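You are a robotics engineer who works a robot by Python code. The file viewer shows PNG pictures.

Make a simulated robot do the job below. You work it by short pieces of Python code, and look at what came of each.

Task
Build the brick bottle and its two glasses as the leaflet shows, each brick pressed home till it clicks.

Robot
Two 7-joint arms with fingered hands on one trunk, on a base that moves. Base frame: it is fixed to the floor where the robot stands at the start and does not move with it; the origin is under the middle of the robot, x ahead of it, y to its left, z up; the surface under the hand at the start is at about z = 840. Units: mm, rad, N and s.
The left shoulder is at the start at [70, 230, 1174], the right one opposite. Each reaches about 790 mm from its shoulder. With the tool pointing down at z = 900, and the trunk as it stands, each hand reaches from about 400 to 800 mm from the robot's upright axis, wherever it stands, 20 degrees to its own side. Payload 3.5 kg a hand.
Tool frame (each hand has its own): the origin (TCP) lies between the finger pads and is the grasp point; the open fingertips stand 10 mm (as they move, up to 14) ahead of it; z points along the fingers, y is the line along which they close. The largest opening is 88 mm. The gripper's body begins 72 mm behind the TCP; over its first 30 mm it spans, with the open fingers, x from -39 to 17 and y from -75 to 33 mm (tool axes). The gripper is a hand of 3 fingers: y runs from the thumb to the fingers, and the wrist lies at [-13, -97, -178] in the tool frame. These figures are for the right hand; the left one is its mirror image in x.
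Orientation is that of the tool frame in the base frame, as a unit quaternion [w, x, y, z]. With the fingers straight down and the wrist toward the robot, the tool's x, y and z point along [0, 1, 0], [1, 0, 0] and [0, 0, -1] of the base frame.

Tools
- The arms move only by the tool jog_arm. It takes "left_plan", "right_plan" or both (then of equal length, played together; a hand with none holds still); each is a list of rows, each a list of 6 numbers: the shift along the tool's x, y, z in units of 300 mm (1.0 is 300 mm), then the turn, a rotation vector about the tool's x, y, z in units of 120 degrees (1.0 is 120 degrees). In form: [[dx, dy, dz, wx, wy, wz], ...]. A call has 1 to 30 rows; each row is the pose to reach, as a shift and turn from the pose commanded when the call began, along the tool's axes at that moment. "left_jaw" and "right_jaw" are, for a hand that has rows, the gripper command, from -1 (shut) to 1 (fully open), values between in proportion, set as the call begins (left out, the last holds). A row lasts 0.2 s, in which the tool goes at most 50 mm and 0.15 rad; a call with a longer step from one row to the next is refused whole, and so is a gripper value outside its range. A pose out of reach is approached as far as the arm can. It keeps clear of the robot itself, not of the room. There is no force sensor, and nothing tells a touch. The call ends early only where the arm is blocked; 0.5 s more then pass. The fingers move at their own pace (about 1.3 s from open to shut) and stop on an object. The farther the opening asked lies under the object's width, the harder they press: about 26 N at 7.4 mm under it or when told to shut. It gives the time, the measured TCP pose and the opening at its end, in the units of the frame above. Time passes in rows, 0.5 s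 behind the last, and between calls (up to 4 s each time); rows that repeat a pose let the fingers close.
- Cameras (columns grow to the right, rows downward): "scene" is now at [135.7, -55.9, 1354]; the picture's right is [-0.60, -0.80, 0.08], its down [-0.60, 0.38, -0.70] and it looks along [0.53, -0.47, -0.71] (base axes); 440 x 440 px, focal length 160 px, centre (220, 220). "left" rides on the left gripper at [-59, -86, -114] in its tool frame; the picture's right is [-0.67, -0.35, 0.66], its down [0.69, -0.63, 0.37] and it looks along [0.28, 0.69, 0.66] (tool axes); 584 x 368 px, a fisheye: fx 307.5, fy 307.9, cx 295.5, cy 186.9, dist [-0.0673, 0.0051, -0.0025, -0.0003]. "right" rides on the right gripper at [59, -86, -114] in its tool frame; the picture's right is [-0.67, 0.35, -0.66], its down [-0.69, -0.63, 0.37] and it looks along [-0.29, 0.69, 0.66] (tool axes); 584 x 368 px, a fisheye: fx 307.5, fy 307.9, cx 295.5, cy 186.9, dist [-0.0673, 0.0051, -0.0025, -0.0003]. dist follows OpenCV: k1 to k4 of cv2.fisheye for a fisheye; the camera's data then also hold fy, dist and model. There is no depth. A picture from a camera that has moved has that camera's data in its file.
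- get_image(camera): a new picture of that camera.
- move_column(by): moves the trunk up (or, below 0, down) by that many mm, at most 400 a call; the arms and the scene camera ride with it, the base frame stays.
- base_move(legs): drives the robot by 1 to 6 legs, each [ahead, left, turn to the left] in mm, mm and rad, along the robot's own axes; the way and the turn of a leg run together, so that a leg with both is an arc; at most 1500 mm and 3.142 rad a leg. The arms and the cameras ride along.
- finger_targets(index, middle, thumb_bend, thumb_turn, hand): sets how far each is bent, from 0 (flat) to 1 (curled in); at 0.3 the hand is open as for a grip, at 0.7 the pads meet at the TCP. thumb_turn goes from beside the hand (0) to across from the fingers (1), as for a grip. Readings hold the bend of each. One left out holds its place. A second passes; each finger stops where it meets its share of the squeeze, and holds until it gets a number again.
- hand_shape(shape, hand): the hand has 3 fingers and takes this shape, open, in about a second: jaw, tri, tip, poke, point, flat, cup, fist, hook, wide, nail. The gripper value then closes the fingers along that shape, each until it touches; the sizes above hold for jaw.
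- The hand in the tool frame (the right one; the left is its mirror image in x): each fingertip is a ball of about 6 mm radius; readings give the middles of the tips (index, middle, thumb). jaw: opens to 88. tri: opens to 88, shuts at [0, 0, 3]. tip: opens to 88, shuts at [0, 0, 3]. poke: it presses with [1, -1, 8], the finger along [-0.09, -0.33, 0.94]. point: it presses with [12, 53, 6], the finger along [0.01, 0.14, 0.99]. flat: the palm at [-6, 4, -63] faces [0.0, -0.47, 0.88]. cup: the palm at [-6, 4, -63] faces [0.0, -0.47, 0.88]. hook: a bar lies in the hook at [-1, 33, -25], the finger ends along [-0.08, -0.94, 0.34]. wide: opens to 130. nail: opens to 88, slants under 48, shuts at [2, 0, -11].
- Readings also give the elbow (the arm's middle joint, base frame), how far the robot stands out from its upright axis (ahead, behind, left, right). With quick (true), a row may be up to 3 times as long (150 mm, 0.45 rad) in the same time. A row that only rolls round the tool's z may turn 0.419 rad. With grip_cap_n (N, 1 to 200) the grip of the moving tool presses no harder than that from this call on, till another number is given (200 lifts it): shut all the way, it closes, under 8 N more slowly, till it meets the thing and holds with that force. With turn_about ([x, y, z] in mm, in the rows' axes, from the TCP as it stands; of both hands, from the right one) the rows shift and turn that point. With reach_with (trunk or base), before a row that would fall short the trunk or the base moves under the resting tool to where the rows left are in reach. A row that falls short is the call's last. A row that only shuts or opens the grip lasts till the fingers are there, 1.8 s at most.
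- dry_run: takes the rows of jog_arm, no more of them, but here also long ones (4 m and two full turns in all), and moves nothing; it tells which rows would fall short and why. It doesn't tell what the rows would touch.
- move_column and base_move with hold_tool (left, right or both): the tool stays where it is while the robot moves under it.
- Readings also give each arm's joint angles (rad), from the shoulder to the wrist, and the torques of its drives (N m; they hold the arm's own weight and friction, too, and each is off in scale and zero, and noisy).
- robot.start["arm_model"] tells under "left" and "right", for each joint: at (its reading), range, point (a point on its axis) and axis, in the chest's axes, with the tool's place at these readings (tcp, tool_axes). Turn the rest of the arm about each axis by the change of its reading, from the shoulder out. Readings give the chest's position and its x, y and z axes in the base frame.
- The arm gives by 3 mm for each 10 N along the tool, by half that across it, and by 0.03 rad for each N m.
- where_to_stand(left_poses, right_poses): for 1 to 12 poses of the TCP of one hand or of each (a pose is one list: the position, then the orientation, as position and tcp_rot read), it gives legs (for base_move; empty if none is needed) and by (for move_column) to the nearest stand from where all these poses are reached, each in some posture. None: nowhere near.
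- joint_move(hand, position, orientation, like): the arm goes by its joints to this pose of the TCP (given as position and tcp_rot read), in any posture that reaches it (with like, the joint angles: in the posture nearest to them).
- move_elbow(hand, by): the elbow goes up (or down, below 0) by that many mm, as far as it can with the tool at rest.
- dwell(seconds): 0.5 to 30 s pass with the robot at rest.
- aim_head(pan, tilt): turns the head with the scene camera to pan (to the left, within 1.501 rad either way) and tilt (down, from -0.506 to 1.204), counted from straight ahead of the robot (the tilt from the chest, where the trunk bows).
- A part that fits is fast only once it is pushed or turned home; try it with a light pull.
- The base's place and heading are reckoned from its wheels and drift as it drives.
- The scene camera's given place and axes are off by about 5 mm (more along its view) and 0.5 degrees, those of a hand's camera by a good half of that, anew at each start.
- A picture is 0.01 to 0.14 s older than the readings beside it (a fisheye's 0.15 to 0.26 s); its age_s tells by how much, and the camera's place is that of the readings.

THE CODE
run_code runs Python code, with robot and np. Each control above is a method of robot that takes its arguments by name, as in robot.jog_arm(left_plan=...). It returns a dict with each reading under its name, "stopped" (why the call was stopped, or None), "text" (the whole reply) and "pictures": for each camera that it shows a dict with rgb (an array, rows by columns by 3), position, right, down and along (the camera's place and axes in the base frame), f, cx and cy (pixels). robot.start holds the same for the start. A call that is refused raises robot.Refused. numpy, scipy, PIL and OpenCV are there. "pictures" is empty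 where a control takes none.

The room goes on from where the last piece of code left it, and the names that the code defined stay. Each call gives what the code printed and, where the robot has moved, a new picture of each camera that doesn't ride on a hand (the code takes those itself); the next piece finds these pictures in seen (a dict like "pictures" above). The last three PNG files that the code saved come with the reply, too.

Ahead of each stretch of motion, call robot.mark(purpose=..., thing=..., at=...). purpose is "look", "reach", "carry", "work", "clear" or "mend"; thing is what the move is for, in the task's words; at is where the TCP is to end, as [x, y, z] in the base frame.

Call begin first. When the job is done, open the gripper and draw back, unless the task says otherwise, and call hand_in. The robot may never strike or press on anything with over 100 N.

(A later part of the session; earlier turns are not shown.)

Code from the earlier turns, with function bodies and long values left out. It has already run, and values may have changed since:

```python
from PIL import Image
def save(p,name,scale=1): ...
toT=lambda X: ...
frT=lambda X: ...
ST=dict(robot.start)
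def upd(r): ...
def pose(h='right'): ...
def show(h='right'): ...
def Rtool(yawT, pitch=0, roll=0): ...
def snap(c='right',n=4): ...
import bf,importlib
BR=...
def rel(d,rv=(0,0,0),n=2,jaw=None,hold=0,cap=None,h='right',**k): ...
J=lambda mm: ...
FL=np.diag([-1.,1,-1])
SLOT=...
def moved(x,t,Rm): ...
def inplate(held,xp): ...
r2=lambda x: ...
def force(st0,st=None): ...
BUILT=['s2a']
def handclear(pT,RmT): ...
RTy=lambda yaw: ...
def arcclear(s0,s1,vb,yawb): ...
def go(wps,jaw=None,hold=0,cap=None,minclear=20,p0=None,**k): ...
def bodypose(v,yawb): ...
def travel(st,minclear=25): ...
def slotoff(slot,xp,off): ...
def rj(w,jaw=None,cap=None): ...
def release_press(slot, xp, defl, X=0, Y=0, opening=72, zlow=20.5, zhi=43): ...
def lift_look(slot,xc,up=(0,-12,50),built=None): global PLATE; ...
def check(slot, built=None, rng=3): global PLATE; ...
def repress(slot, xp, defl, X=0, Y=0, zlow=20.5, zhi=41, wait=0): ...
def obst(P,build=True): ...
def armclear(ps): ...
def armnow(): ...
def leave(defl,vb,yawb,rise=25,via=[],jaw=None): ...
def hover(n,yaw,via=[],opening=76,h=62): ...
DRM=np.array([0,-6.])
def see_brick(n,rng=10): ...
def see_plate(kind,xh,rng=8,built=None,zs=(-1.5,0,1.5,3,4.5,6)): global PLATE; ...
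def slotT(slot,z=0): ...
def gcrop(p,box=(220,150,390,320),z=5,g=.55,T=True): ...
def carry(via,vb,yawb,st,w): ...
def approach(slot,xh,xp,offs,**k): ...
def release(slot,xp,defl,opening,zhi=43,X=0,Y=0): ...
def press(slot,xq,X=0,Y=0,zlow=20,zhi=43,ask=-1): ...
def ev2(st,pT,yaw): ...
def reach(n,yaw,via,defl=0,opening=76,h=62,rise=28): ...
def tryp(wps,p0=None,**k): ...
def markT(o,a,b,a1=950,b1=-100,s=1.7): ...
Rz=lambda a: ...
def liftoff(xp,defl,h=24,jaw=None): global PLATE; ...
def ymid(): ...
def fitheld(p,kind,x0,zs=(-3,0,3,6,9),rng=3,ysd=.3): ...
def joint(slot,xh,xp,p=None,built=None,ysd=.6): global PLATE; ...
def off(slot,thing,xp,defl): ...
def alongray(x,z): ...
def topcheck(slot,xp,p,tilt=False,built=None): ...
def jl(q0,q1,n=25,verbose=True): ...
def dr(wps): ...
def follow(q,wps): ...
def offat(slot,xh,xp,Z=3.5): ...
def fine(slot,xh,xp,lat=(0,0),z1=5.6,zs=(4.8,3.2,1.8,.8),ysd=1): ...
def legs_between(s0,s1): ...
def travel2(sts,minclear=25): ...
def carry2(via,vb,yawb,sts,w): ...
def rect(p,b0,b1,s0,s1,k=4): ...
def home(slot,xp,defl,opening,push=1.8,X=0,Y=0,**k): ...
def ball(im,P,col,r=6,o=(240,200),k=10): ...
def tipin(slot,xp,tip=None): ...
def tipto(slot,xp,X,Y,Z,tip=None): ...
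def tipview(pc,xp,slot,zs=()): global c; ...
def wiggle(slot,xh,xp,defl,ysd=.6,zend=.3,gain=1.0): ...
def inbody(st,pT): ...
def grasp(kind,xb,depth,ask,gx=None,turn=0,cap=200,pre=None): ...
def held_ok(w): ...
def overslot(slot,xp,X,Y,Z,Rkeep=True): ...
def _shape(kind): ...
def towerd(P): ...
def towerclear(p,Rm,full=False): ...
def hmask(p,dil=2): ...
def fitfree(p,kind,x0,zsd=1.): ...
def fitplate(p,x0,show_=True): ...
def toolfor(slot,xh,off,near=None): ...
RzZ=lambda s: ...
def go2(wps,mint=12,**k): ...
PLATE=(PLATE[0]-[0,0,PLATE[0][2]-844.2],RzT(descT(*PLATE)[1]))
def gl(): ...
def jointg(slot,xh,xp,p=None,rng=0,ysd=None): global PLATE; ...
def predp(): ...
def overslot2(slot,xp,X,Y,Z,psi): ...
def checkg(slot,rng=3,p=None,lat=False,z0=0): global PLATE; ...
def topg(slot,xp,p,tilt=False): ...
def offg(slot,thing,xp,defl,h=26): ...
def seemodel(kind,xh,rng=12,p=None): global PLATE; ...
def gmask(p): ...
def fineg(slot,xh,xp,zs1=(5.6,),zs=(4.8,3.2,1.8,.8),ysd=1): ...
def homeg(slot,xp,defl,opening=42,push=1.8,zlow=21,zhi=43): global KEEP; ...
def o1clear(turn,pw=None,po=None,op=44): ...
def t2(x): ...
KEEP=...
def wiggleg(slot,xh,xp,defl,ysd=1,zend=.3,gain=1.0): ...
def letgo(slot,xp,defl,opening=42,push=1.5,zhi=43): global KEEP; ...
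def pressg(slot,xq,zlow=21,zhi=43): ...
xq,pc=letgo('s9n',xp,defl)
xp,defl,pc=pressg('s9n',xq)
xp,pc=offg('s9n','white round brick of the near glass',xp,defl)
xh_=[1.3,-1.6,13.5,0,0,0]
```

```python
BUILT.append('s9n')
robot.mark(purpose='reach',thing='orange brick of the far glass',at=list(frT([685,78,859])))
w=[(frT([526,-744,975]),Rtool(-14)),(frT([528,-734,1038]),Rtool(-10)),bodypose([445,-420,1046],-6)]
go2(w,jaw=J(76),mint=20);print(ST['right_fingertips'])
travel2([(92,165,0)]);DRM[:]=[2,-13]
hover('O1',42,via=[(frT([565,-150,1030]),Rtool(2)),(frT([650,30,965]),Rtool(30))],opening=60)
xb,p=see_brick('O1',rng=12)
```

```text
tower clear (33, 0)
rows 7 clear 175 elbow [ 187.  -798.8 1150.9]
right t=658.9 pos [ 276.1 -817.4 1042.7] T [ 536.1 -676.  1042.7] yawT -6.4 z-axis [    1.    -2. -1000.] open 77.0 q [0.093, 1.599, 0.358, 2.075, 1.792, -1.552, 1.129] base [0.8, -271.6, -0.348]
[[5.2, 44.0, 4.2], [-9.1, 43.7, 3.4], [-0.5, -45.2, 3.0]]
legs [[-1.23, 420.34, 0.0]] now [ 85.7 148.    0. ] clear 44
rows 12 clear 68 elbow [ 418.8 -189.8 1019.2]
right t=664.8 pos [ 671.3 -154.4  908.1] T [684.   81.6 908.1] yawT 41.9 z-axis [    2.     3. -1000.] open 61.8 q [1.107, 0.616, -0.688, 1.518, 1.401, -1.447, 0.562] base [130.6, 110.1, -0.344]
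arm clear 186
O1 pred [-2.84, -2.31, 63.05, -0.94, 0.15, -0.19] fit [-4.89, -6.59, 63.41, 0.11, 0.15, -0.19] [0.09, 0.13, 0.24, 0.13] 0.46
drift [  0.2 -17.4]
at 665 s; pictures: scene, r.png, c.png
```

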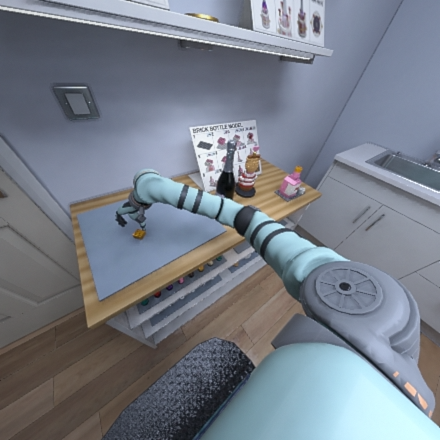

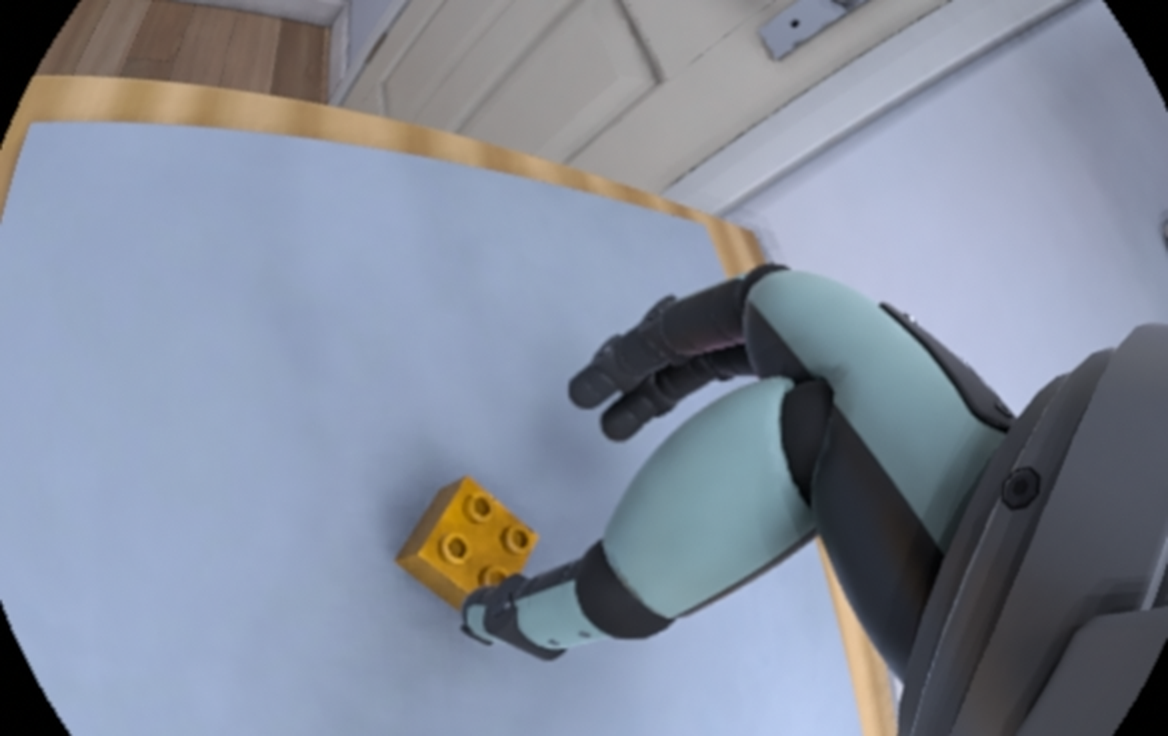

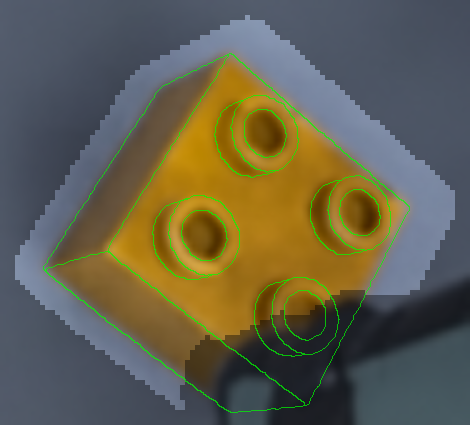

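```python
xh=grasp('22',xb,13.6,0,cap=8,pre=46)
held_ok(31.6)
robot.mark(purpose='carry',thing='orange brick of the far glass',at=list(PLATE[0]+PLATE[1]@np.array([48,32,41.])))
rel([0,0,-30],n=3);held_ok(31.6);show();print(ST['right_fingertips'])
p=snap('right',6);xh,vh=fitheld(p,'22',xh);Image.fromarray(bf.overlay(vh,6)).save('c.png');save(p,'r.png',2)
```

```text
right t=667.7 pos [ 667.7 -164.2  859. ] T [683.9  71.1 859. ] yawT 41.8 z-axis [   -3.    -8. -1000.] open 26.2 q [1.026, 0.593, -0.707, 1.471, 1.314, -1.342, 0.469] base [130.6, 110.1, -0.344]
z before 858.7 [[4.8, 19.8, 4.9], [-9.3, 18.4, 3.9], [0.2, -22.4, 2.6]] [0.57, 0.58, 0.58, 1.0]
right t=668.7 pos [ 669.7 -163.1  888.9] T [685.4  72.9 888.9] yawT 41.8 z-axis [   -3.    -8. -1000.] open 24.6 q [1.073, 0.618, -0.696, 1.504, 1.372, -1.408, 0.52] base [130.6, 110.1, -0.344]
[[5.7, 19.1, 2.5], [-9.3, 18.4, 3.9], [0.1, -21.3, 3.2]]
held [2.73, -2.88, 12.75, 1.8, 0.39, 1.79] [0.09, 0.17, 0.18, 0.14, 0.2, 0.16] 0.38 ymid -3.4
at 669 s; pictures: scene, c.png, r.png
```

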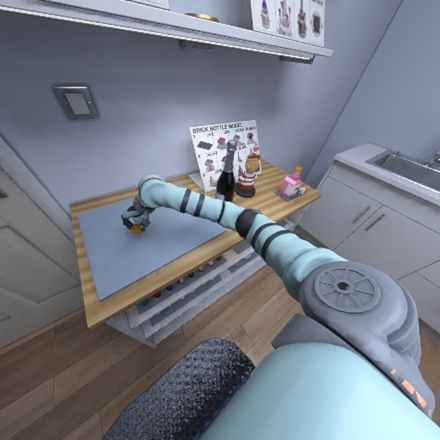

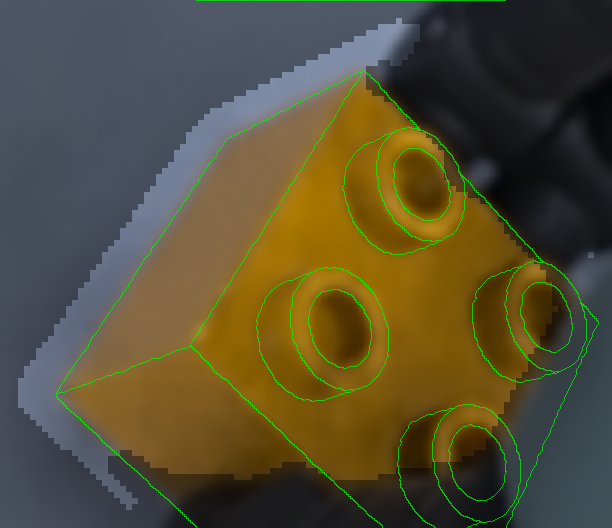

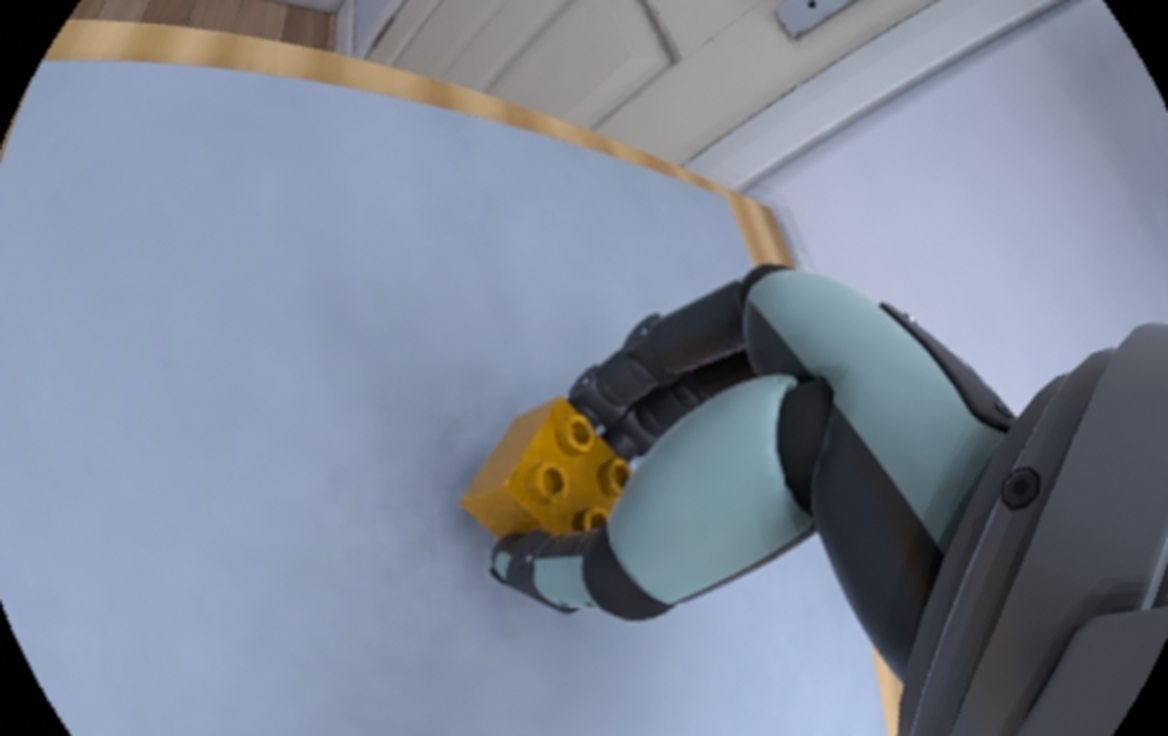

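```python
BR.pop('O1',None)
go([(frT([650,30,965]),Rtool(30)),(frT([562,-150,1030]),Rtool(4)),bodypose([445,-420,1052],-3)]);held_ok(31.6)
travel2([(96,-272,0)]);show();held_ok(31.6)
upd(robot.dwell(seconds=.5));p=snap('right',6);save(p,'r.png',2)
xp,cst=seemodel('22',xh,p=p,rng=14)
w=[toolfor('s10f',xh,(18,0,155),near=pose()[1]),toolfor('s10f',xh,(16,0,95),near=pose()[1]),toolfor('s10f',xh,(6,0,34),near=pose()[1])]
print([toT(a[0]) for a in w],[towerclear(*a) for a in w],[towerclear(*toolfor('s10f',xh,(0,0,z))) for z in(0,10,20)]);tryp(w)
```

```text
rows 12 clear 66 elbow [ 179.3 -389.2 1143. ]
right t=671.7 pos [ 407.3 -437.2 1050.5] T [ 531.1 -273.8 1050.5] yawT -3.0 z-axis [    3.     7. -1000.] open 24.6 q [0.035, 1.581, 0.443, 2.039, 1.847, -1.541, 1.011] base [130.6, 110.1, -0.344]
legs [[10.13, -419.77, -0.0]] now [  98.9 -265.4    0.3] clear 45
right t=674.9 pos [ 274.7 -833.1 1049.2] T [ 540.1 -691.2 1049.2] yawT -2.9 z-axis [    4.     5. -1000.] open 25.7 q [0.037, 1.583, 0.442, 2.039, 1.847, -1.541, 1.011] base [3.4, -283.2, -0.34]
plate pred [0.92, 14.57, 204.33, -0.23, 0.18, -0.18] fit [-3.47, 10.51, 205.78, -0.18, 0.14, -0.39] [0.04, 0.04, 0.09, 0.03, 0.02, 0.01] 0.53
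world ([552.03, -693.66, 843.14], -2.7)
[array([ 583.8, -763. , 1036.7]), array([ 583.8, -761.1,  976.7]), array([ 584.3, -751.3,  915.7])] [np.float64(84.37723204337672), np.float64(72.57626210715772), np.float64(30.060082183436165)] [np.float64(17.29657068656293), np.float64(18.03699080030472), np.float64(20.947335625076292)]
7 clear 179 every row is in reach
at 675 s; pictures: scene, r.png, c.png
```

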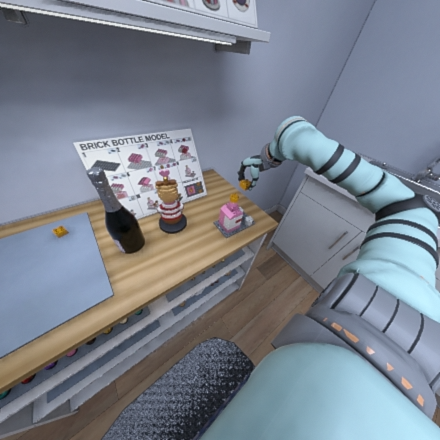

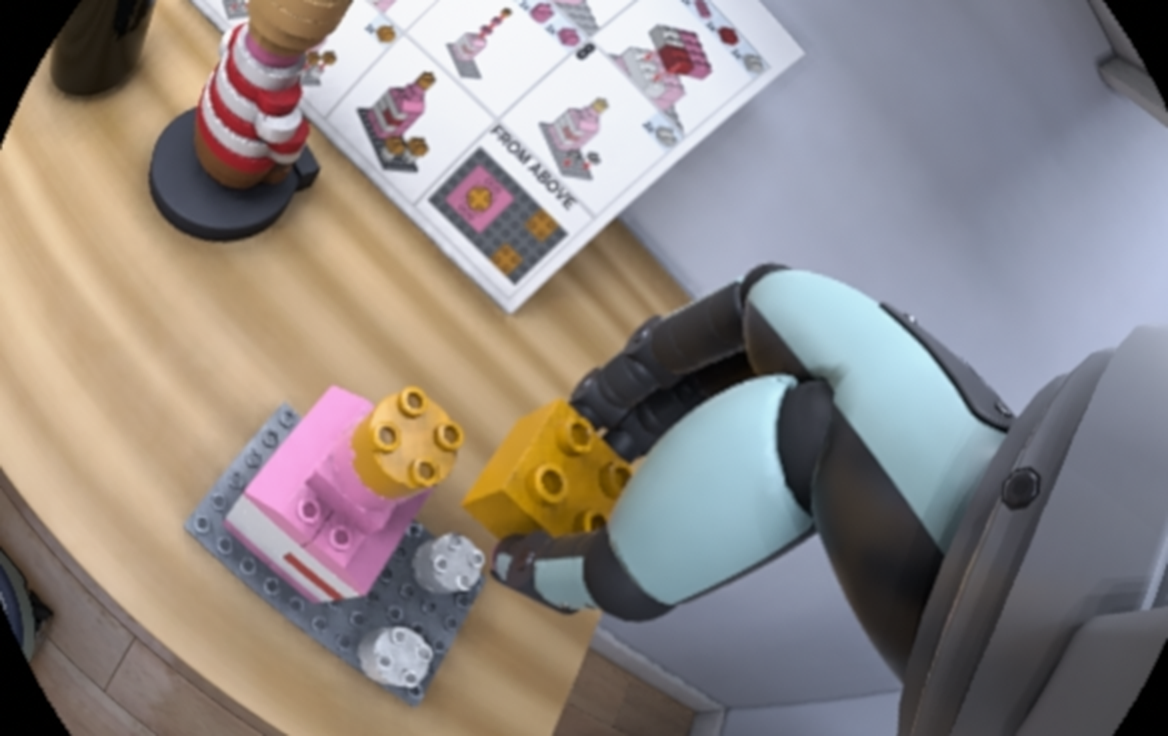

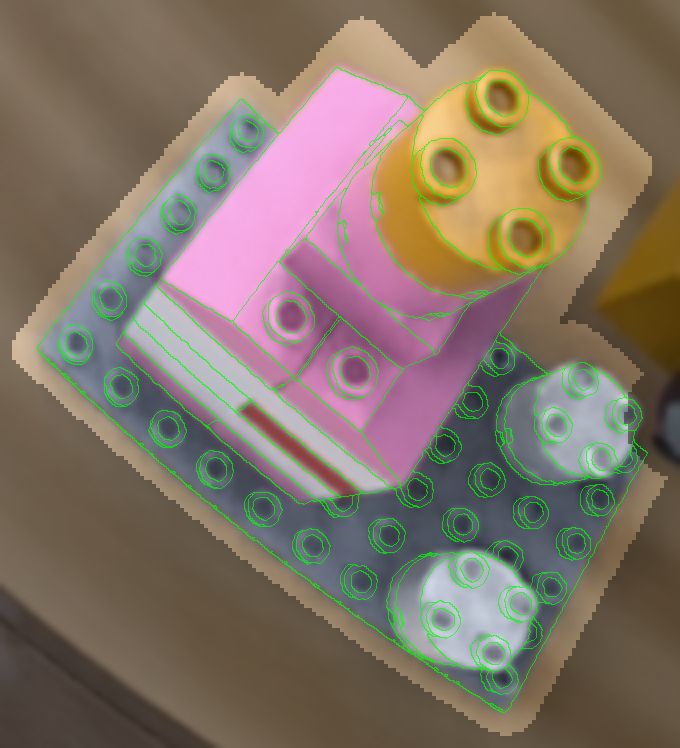

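```python
LOW=['s2a','s2b','s3p','s3w','s4w','s4r','s4p','s5p','s5w','s6r','s6l','s7a']
go2(w,mint=20);upd(robot.dwell(seconds=.5));held_ok(31.6);KEEP=None
xh,xp,pc=jointg('s10f',xh,predp(),rng=4,ysd=1);print(towerclear(*pose()),ST['right_fingertips']);save(pc,'r.png',2)
```

```text
tower clear (30, 17)
rows 7 clear 179 elbow [ 204.2 -797.1 1060.8]
right t=678.0 pos [ 298.4 -903.8  916.7] T [ 586.3 -749.7  916.7] yawT -1.1 z-axis [  -5.  -35. -999.] open 25.7 q [0.162, 1.325, 0.091, 1.796, 1.494, -1.29, 0.653] base [3.5, -283.1, -0.34]
joint held [1.44, -2.4, 13.04, 1.86, -0.7, -0.97] [0.11, 0.18, 0.19, 0.17, 0.19, 0.21] plate [57.94, -34.48, 70.55, 1.66, 0.34, 1.92] 0.44 ([553.11, -693.36, 843.39], -2.9) | off slot [5.6, 1.29, 33.96] [-0.16, 1.12, -2.86]
29.102760600822002 [[4.7, 18.0, 3.4], [-9.9, 17.8, 2.3], [0.1, -21.3, 3.2]]
at 678 s; pictures: scene, c.png, r.png
```

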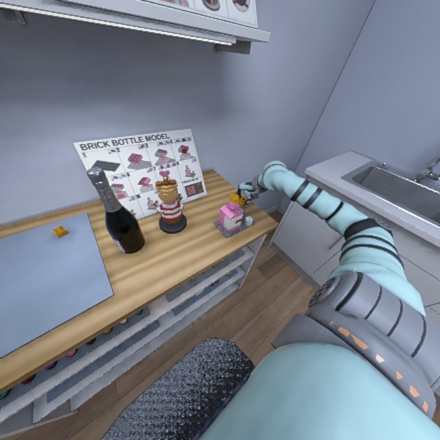

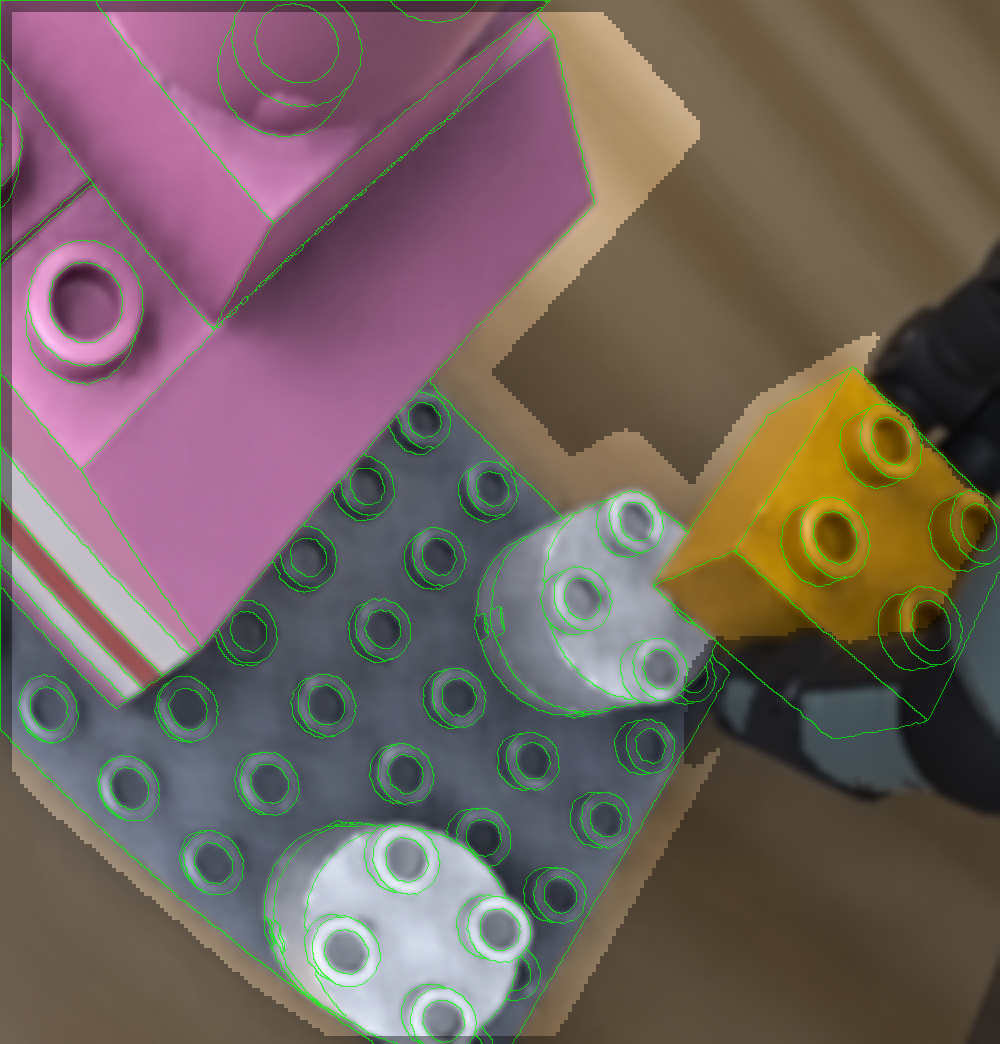

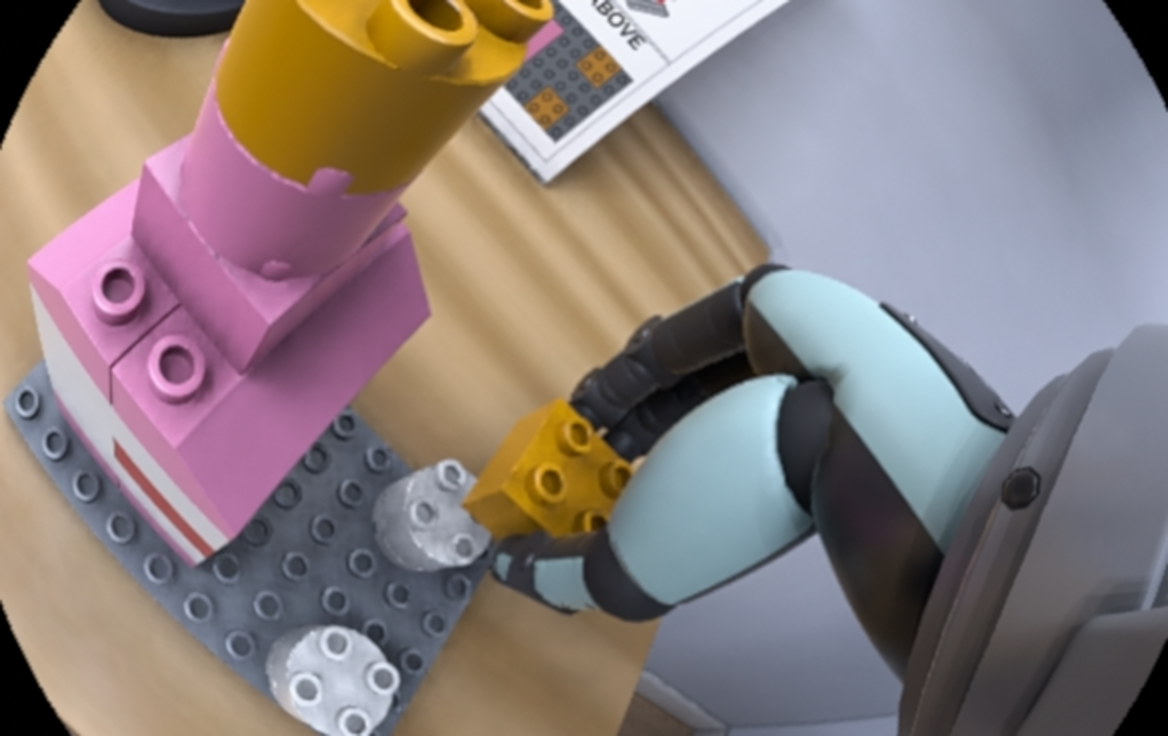

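```python
LOW=LOW+['s7b']
xc=approach('s10f',xh,xp,[(1,0,20),(0,0,9)]);xh,xp,pc=jointg('s10f',xh,xc,rng=2,ysd=1);print(ST['right_fingertips'],towerclear(*pose()));offat('s10f',xh,xp,9);save(pc,'r.png',2)
```

```text
right t=679.9 pos [ 298.7 -898.2  891.4] T [ 584.7 -744.4  891.4] yawT -0.6 z-axis [   -9.    16. -1000.] open 25.4 q [0.168, 1.279, 0.058, 1.761, 1.499, -1.258, 0.609] base [3.5, -283.1, -0.34]
joint held [1.65, -2.33, 12.94, 0.38, -0.38, 0.62] [0.09, 0.17, 0.18, 0.15, 0.19, 0.19] plate [50.36, -32.37, 48.88, 2.18, -0.8, -0.75] 0.37 ([552.41, -692.57, 843.88], -2.6) | off slot [-0.02, 0.39, 9.27] [1.8, -0.47, 1.36]
[[4.7, 18.0, 3.4], [-9.9, 19.2, 2.7], [-1.0, -21.4, 2.8]] 18.905352797745316
at Z=9.0 [0.11, 0.59, 9.0]
at 680 s; pictures: scene, c.png, r.png
```

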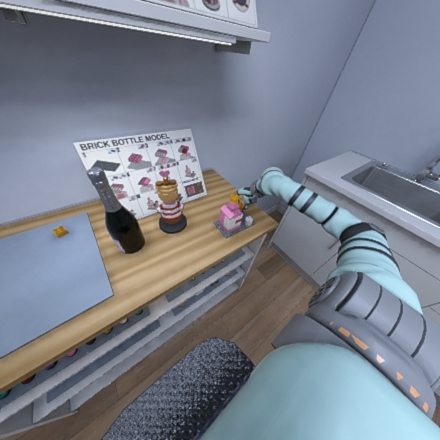

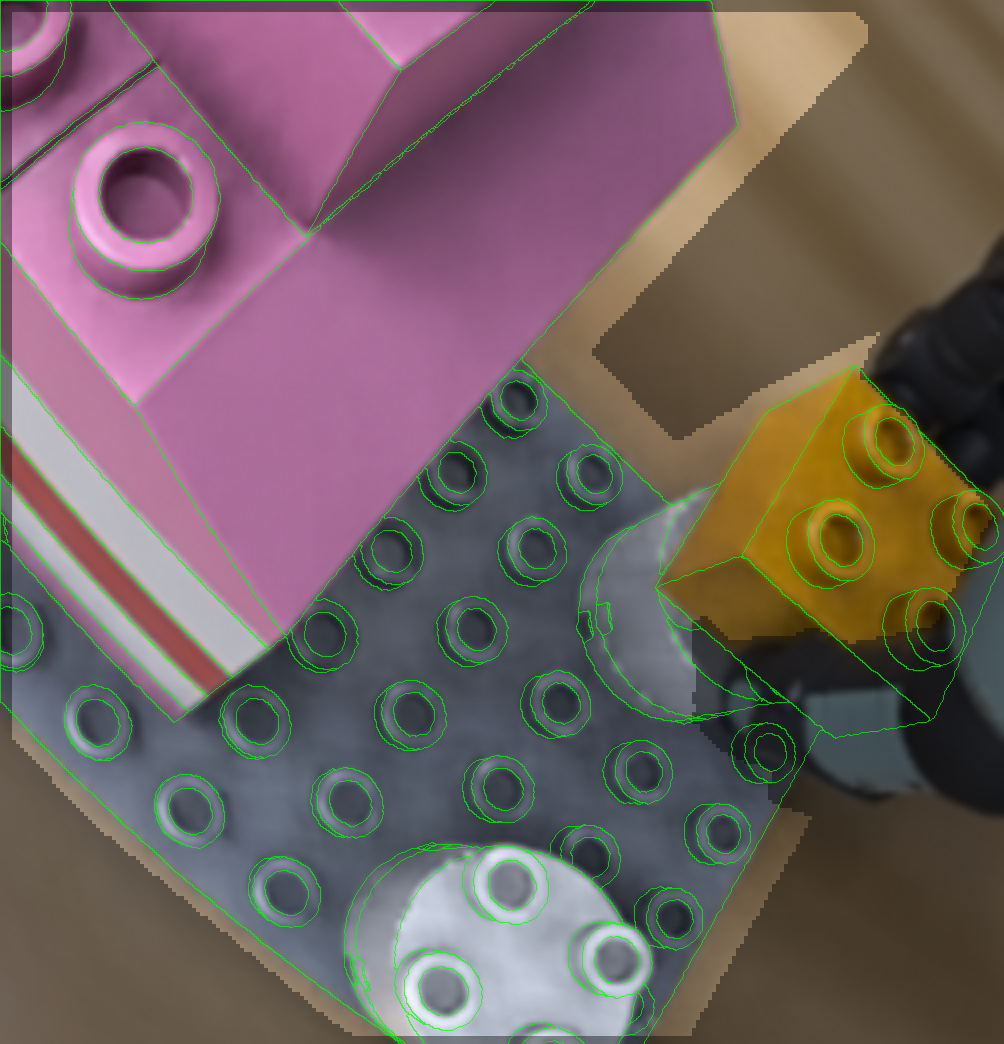

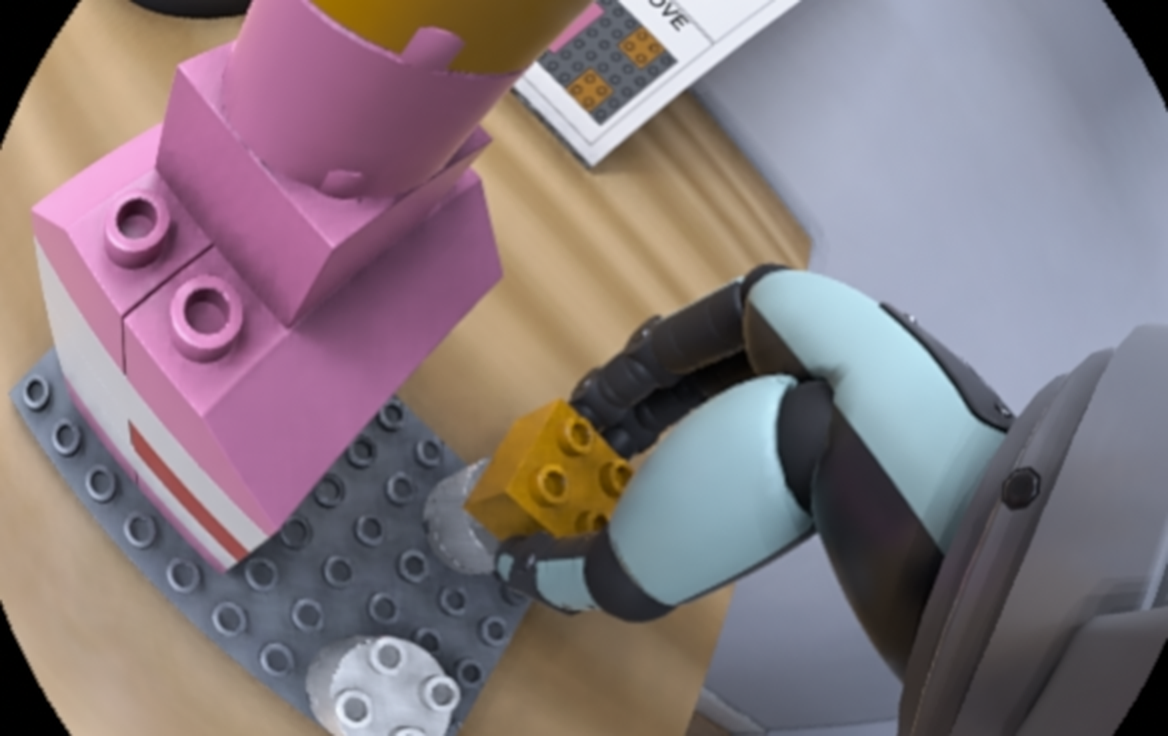

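```python
robot.mark(purpose='work',thing='orange brick of the far glass',at=list(toolfor('s10f',xh,(0,0,0),near=pose()[1])[0]))
xh,xp,defl,pc=fineg('s10f',xh,xp,zs1=(7.3,5.6));print(towerclear(*pose()))
```

```text
right t=681.1 pos [ 298.4 -898.3  887. ] T [ 584.5 -744.6  887. ] yawT -2.6 z-axis [   -9.    -1. -1000.] open 25.4 q [0.159, 1.274, 0.051, 1.782, 1.44, -1.255, 0.668] base [3.5, -283.1, -0.34]
F [ 0.8 -0.2 -0.6] [[4.8, 19.5, 3.7], [-9.9, 19.2, 2.7], [0.1, -21.5, 2.9]]
joint held [2.13, -2.42, 12.84, 1.88, -0.37, 0.65] [0.09, 0.15, 0.16, 0.16, 0.18, 0.2] plate [50.3, -34.04, 44.21, 0.19, -0.33, 0.22] 0.36 ([552.91, -692.69, 843.18], -2.8) | off slot [-0.06, -0.04, 5.77] [-1.69, 0.03, 0.43]
at Z=5.6 [0.03, 0.08, 5.6]
right t=682.5 pos [ 298.2 -898.8  884.6] T [ 584.4 -745.1  884.6] yawT -1.0 z-axis [  -10.   -17. -1000.] open 25.6 q [0.162, 1.267, 0.044, 1.775, 1.435, -1.244, 0.63] base [3.4, -283.1, -0.34]
F [-0.3  0.9 -3.3] [[4.8, 17.5, 3.2], [-9.4, 17.8, 3.3], [0.1, -21.5, 2.9]]
joint held [1.69, -2.2, 12.59, 1.62, -0.65, 0.21] [0.1, 0.17, 0.19, 0.19, 0.21, 0.23] plate [51.33, -33.15, 40.48, 1.62, -0.2, 0.93] 0.35 ([552.34, -693.18, 843.25], -2.6) | off slot [0.29, 0.42, 2.99] [0.01, 0.47, -0.71]
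deflection 1.6037305486861442
at Z=3.5 [0.02, 0.03, 3.5]
16.96820568722815
at 683 s; pictures: scene, c.png
```

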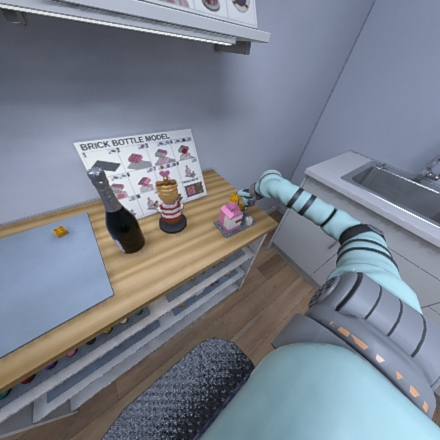

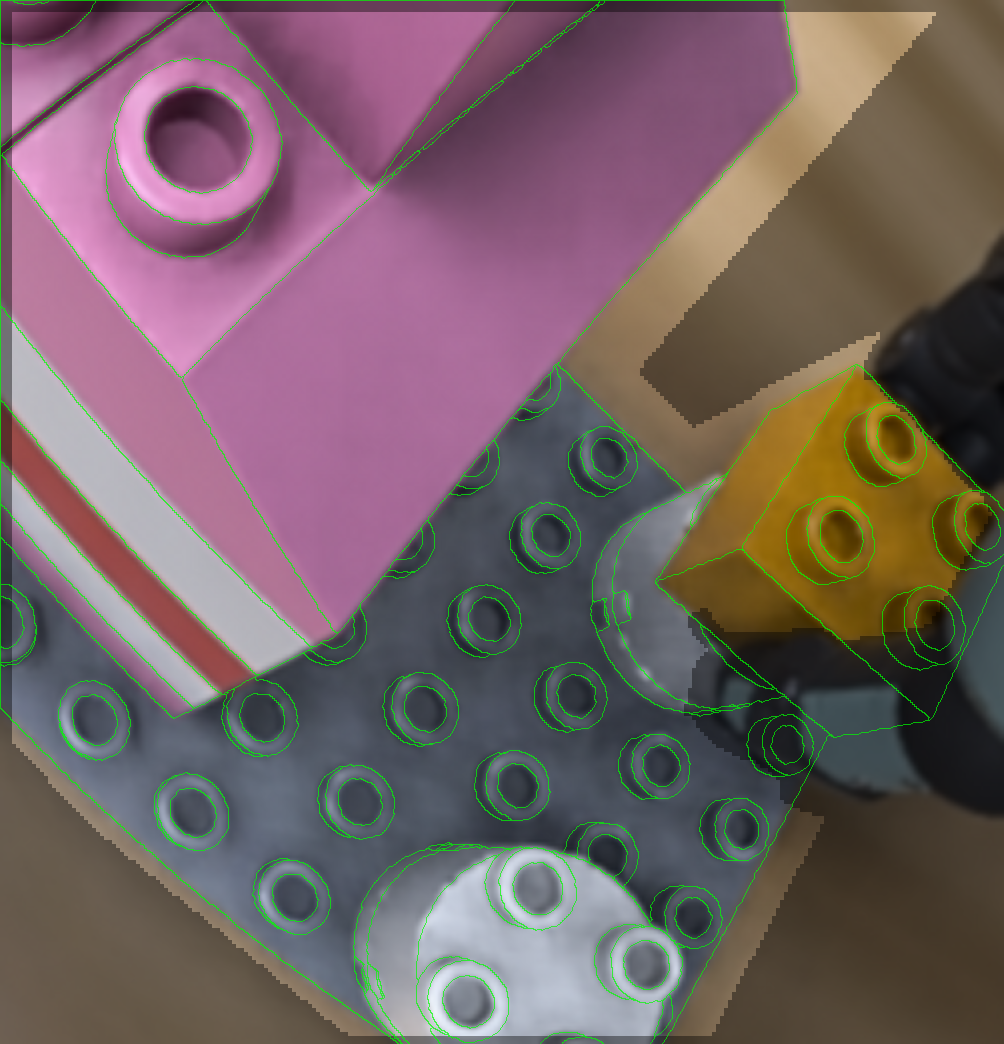

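```python
xq,pc=letgo('s10f',xp,defl,push=2)
```

```text
plate pred [49.86, -31.36, 68.45, 1.52, -0.08, -0.04] fit [49.87, -31.06, 67.42, 1.57, -0.37, 0.29] 0.38 world ([552.64, -693.17, 844.28], -2.6)
s10f height 2.96 tilt about X -0.42 about Y -0.19 [0.08, 0.15, 0.12]
s10f top height [3.16] [0.08]
at 685 s; pictures: scene, c.png, r.png
```

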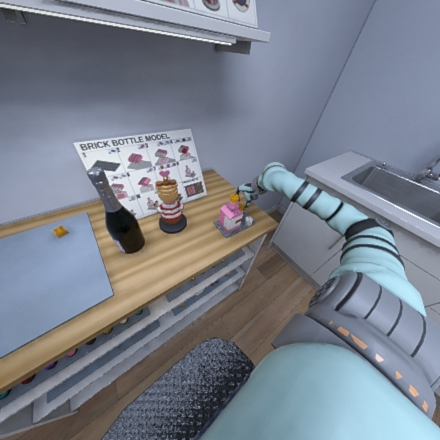

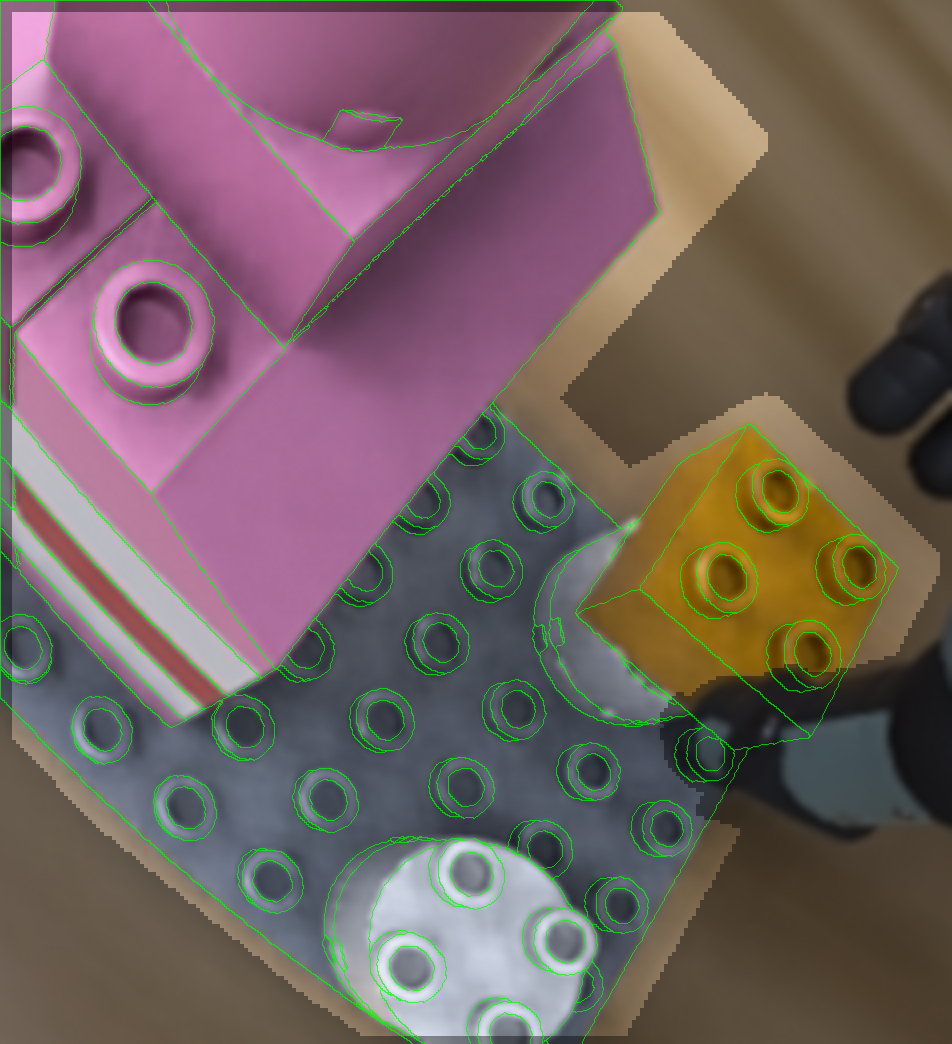

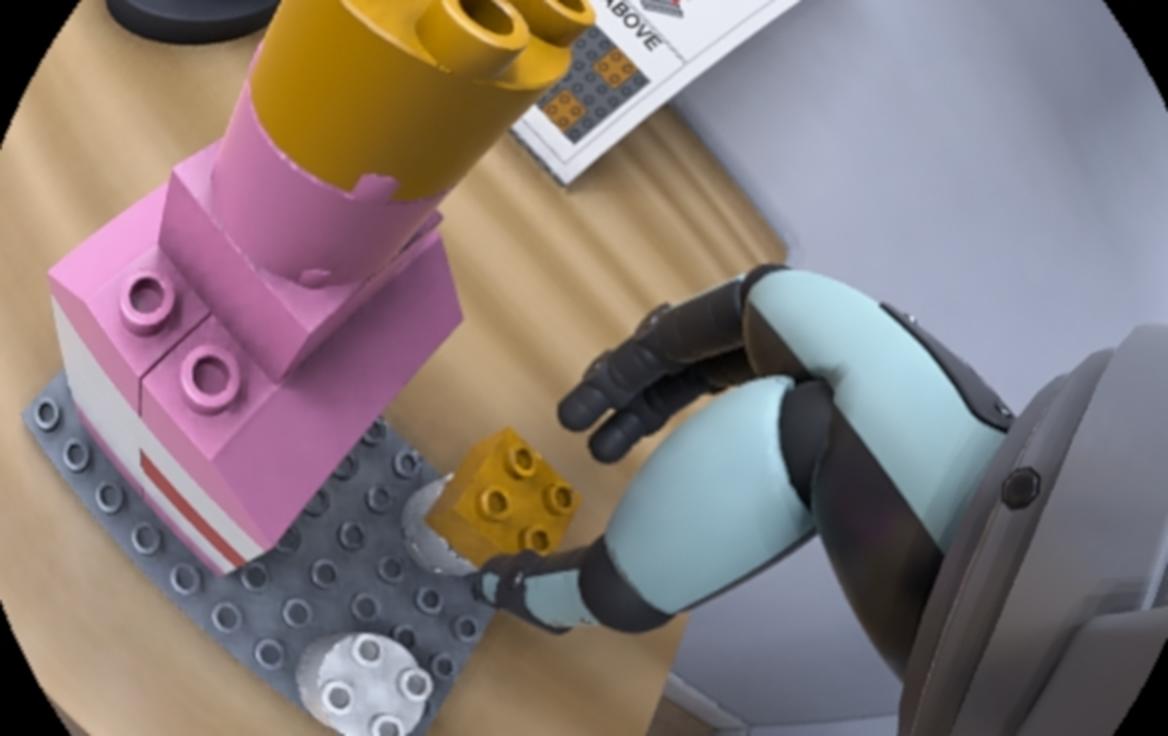

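```python
xp,defl,pc=pressg('s10f',xq)
```

```text
shut to 0.0 [[4.9, 4.3, 3.5], [-9.3, 2.3, 2.6], [0.0, -0.6, 2.1]]
right t=688.6 pos [ 297.9 -895.6  900.7] T [ 583.1 -742.2  900.7] yawT -0.8 z-axis [   11.    -2. -1000.] open 0.0 q [0.15, 1.293, 0.072, 1.784, 1.482, -1.237, 0.625] base [3.4, -283.1, -0.34]
F [  1.3  -1.3 -14.8]
plate pred [47.99, -32.36, 56.19, 1.9, 0.38, 0.09] fit [48.66, -31.52, 56.86, 1.85, 0.71, -0.11] 0.38 world ([553.49, -692.5, 843.62], -2.6)
s10f height 0.48 tilt about X 0.33 about Y -0.66 [0.15, 0.36, 0.3]
s10f top height [0.18] [0.07]
deflection 10.271092322058053 TCP over slot [-1.23, -0.65, 31.55] [[5.3, 1.4, 2.4], [-9.6, -0.5, 1.4], [-1.4, 2.4, 0.4]] 24.82953115904931
at 689 s; pictures: scene, c.png, r.png
```

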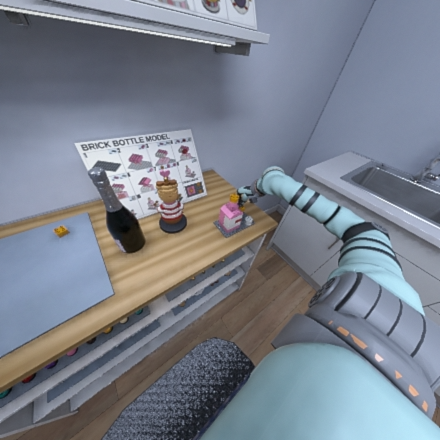

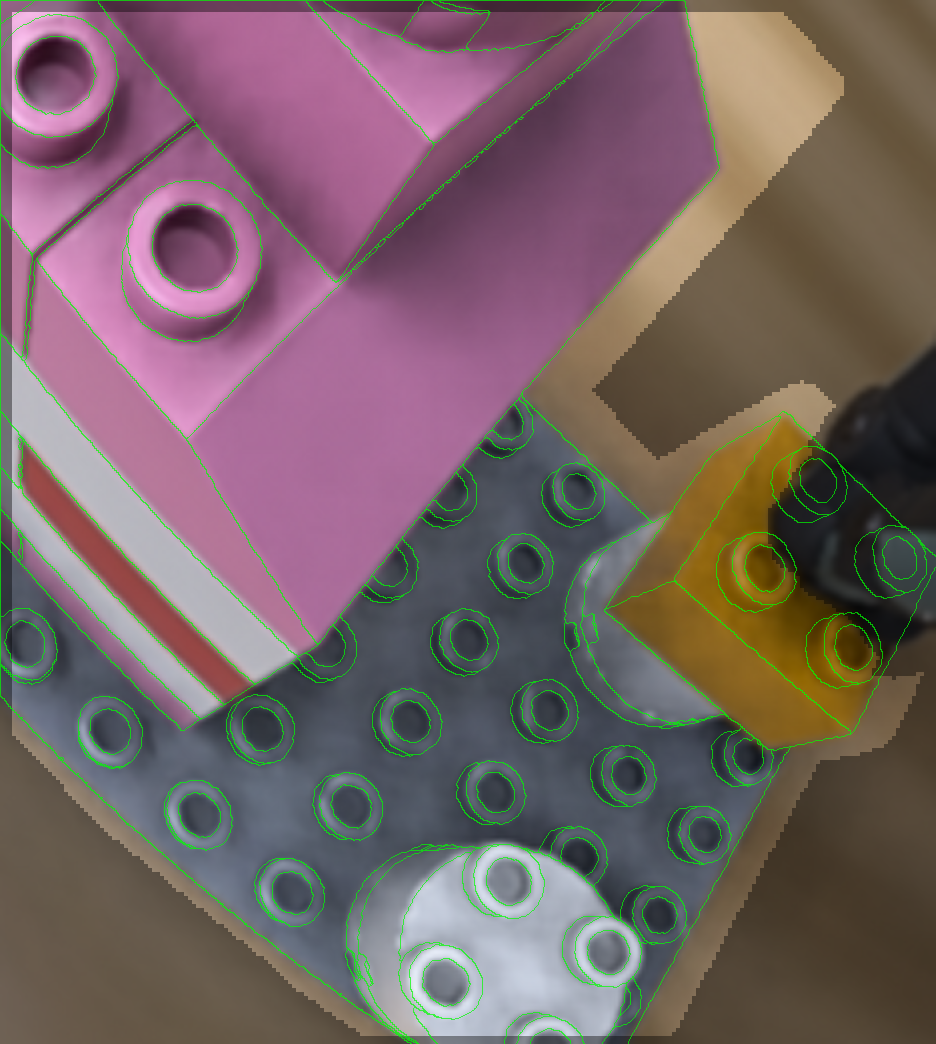

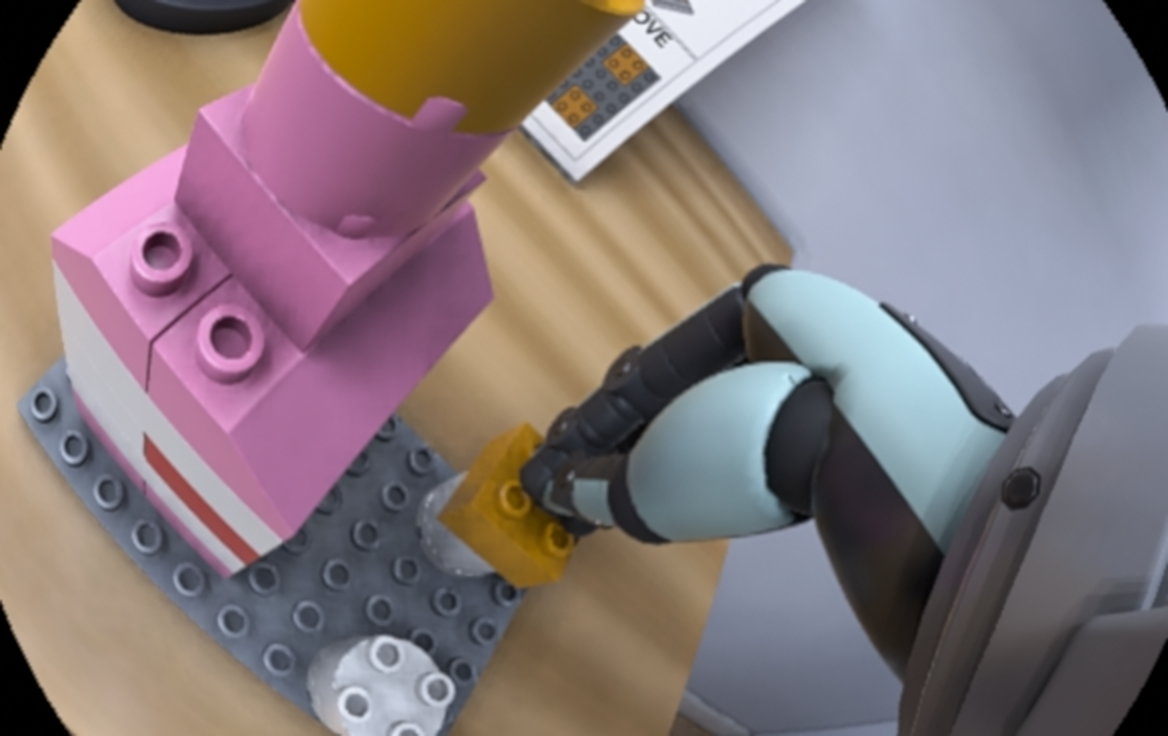

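```python
xp,pc=offg('s10f','orange brick of the far glass',xp,defl)
for st in[(125,210,24),(135,230,26),(120,200,22),(110,210,22),(110,240,24)]:
    cl=min(arcclear(np.array(a,float),np.array(b,float),[445,-420,1046],-10) for a,b in [((99,-265,0),(90,130,0)),((90,130,0),st)])
    print(st,np.round(inbody(st,[851,-122,850])),[ev2(st,[851,-122,z],18) for z in(860,910)],cl)
```

```text
plate pred [50.63, -31.7, 84.48, 1.65, 0.28, -0.28] fit [49.48, -30.86, 84.48, 1.69, 0.27, -0.34] 0.42 world ([554.31, -693.66, 843.62], -2.6)
s10f height 0.32 tilt about X 0.52 about Y -0.54 [0.12, 0.18, 0.14]
s10f top height [-0.1] [0.06]
plate moved [0.38, -1.37, -0.01] [[5.4, 2.7, 3.1], [-8.9, 1.2, 1.6], [-1.4, 2.4, 0.4]] [0.71, 0.72, 0.7, 1.0]
(125, 210, 24) [ 528. -599.  850.] [(np.float64(1.09), 57, [0.6, 0.7, 0.7, 1.1, 1.0, -1.6, -0.0]), (np.float64(1.14), 56, [0.6, 0.8, 0.5, 1.2, 1.2, -1.7, 0.1])] 40.76924551034806
(135, 230, 26) [ 489. -630.  850.] [(np.float64(1.12), 60, [0.5, 0.8, 0.7, 1.2, 1.1, -1.7, -0.0]), (np.float64(1.17), 60, [0.5, 0.9, 0.5, 1.2, 1.3, -1.7, 0.1])] 40.2832350392037
(120, 200, 22) [ 557. -572.  850.] [(np.float64(1.05), 56, [0.7, 1.3, -0.7, 1.1, 1.8, -0.8, 0.1]), (np.float64(1.11), 55, [0.7, 0.8, 0.5, 1.1, 1.1, -1.7, 0.1])] 41.485732129280336
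(110, 210, 22) [ 563. -585.  850.] [(np.float64(0.95), 62, [0.9, 0.6, 0.9, 1.0, 0.7, -1.7, -0.2]), (np.float64(1.02), 61, [0.9, 0.6, 0.9, 1.1, 0.8, -1.8, -0.1])] 41.99244437720513
(110, 240, 24) [ 530. -632.  850.] [(np.float64(0.9), 71, [1.1, 0.6, 1.6, 0.9, 0.2, -1.6, -0.7]), (np.float64(0.97), 70, [1.2, 0.6, 1.6, 1.0, 0.1, -1.8, -0.6])] 41.99244437720513
at 690 s; pictures: scene, c.png, r.png
```

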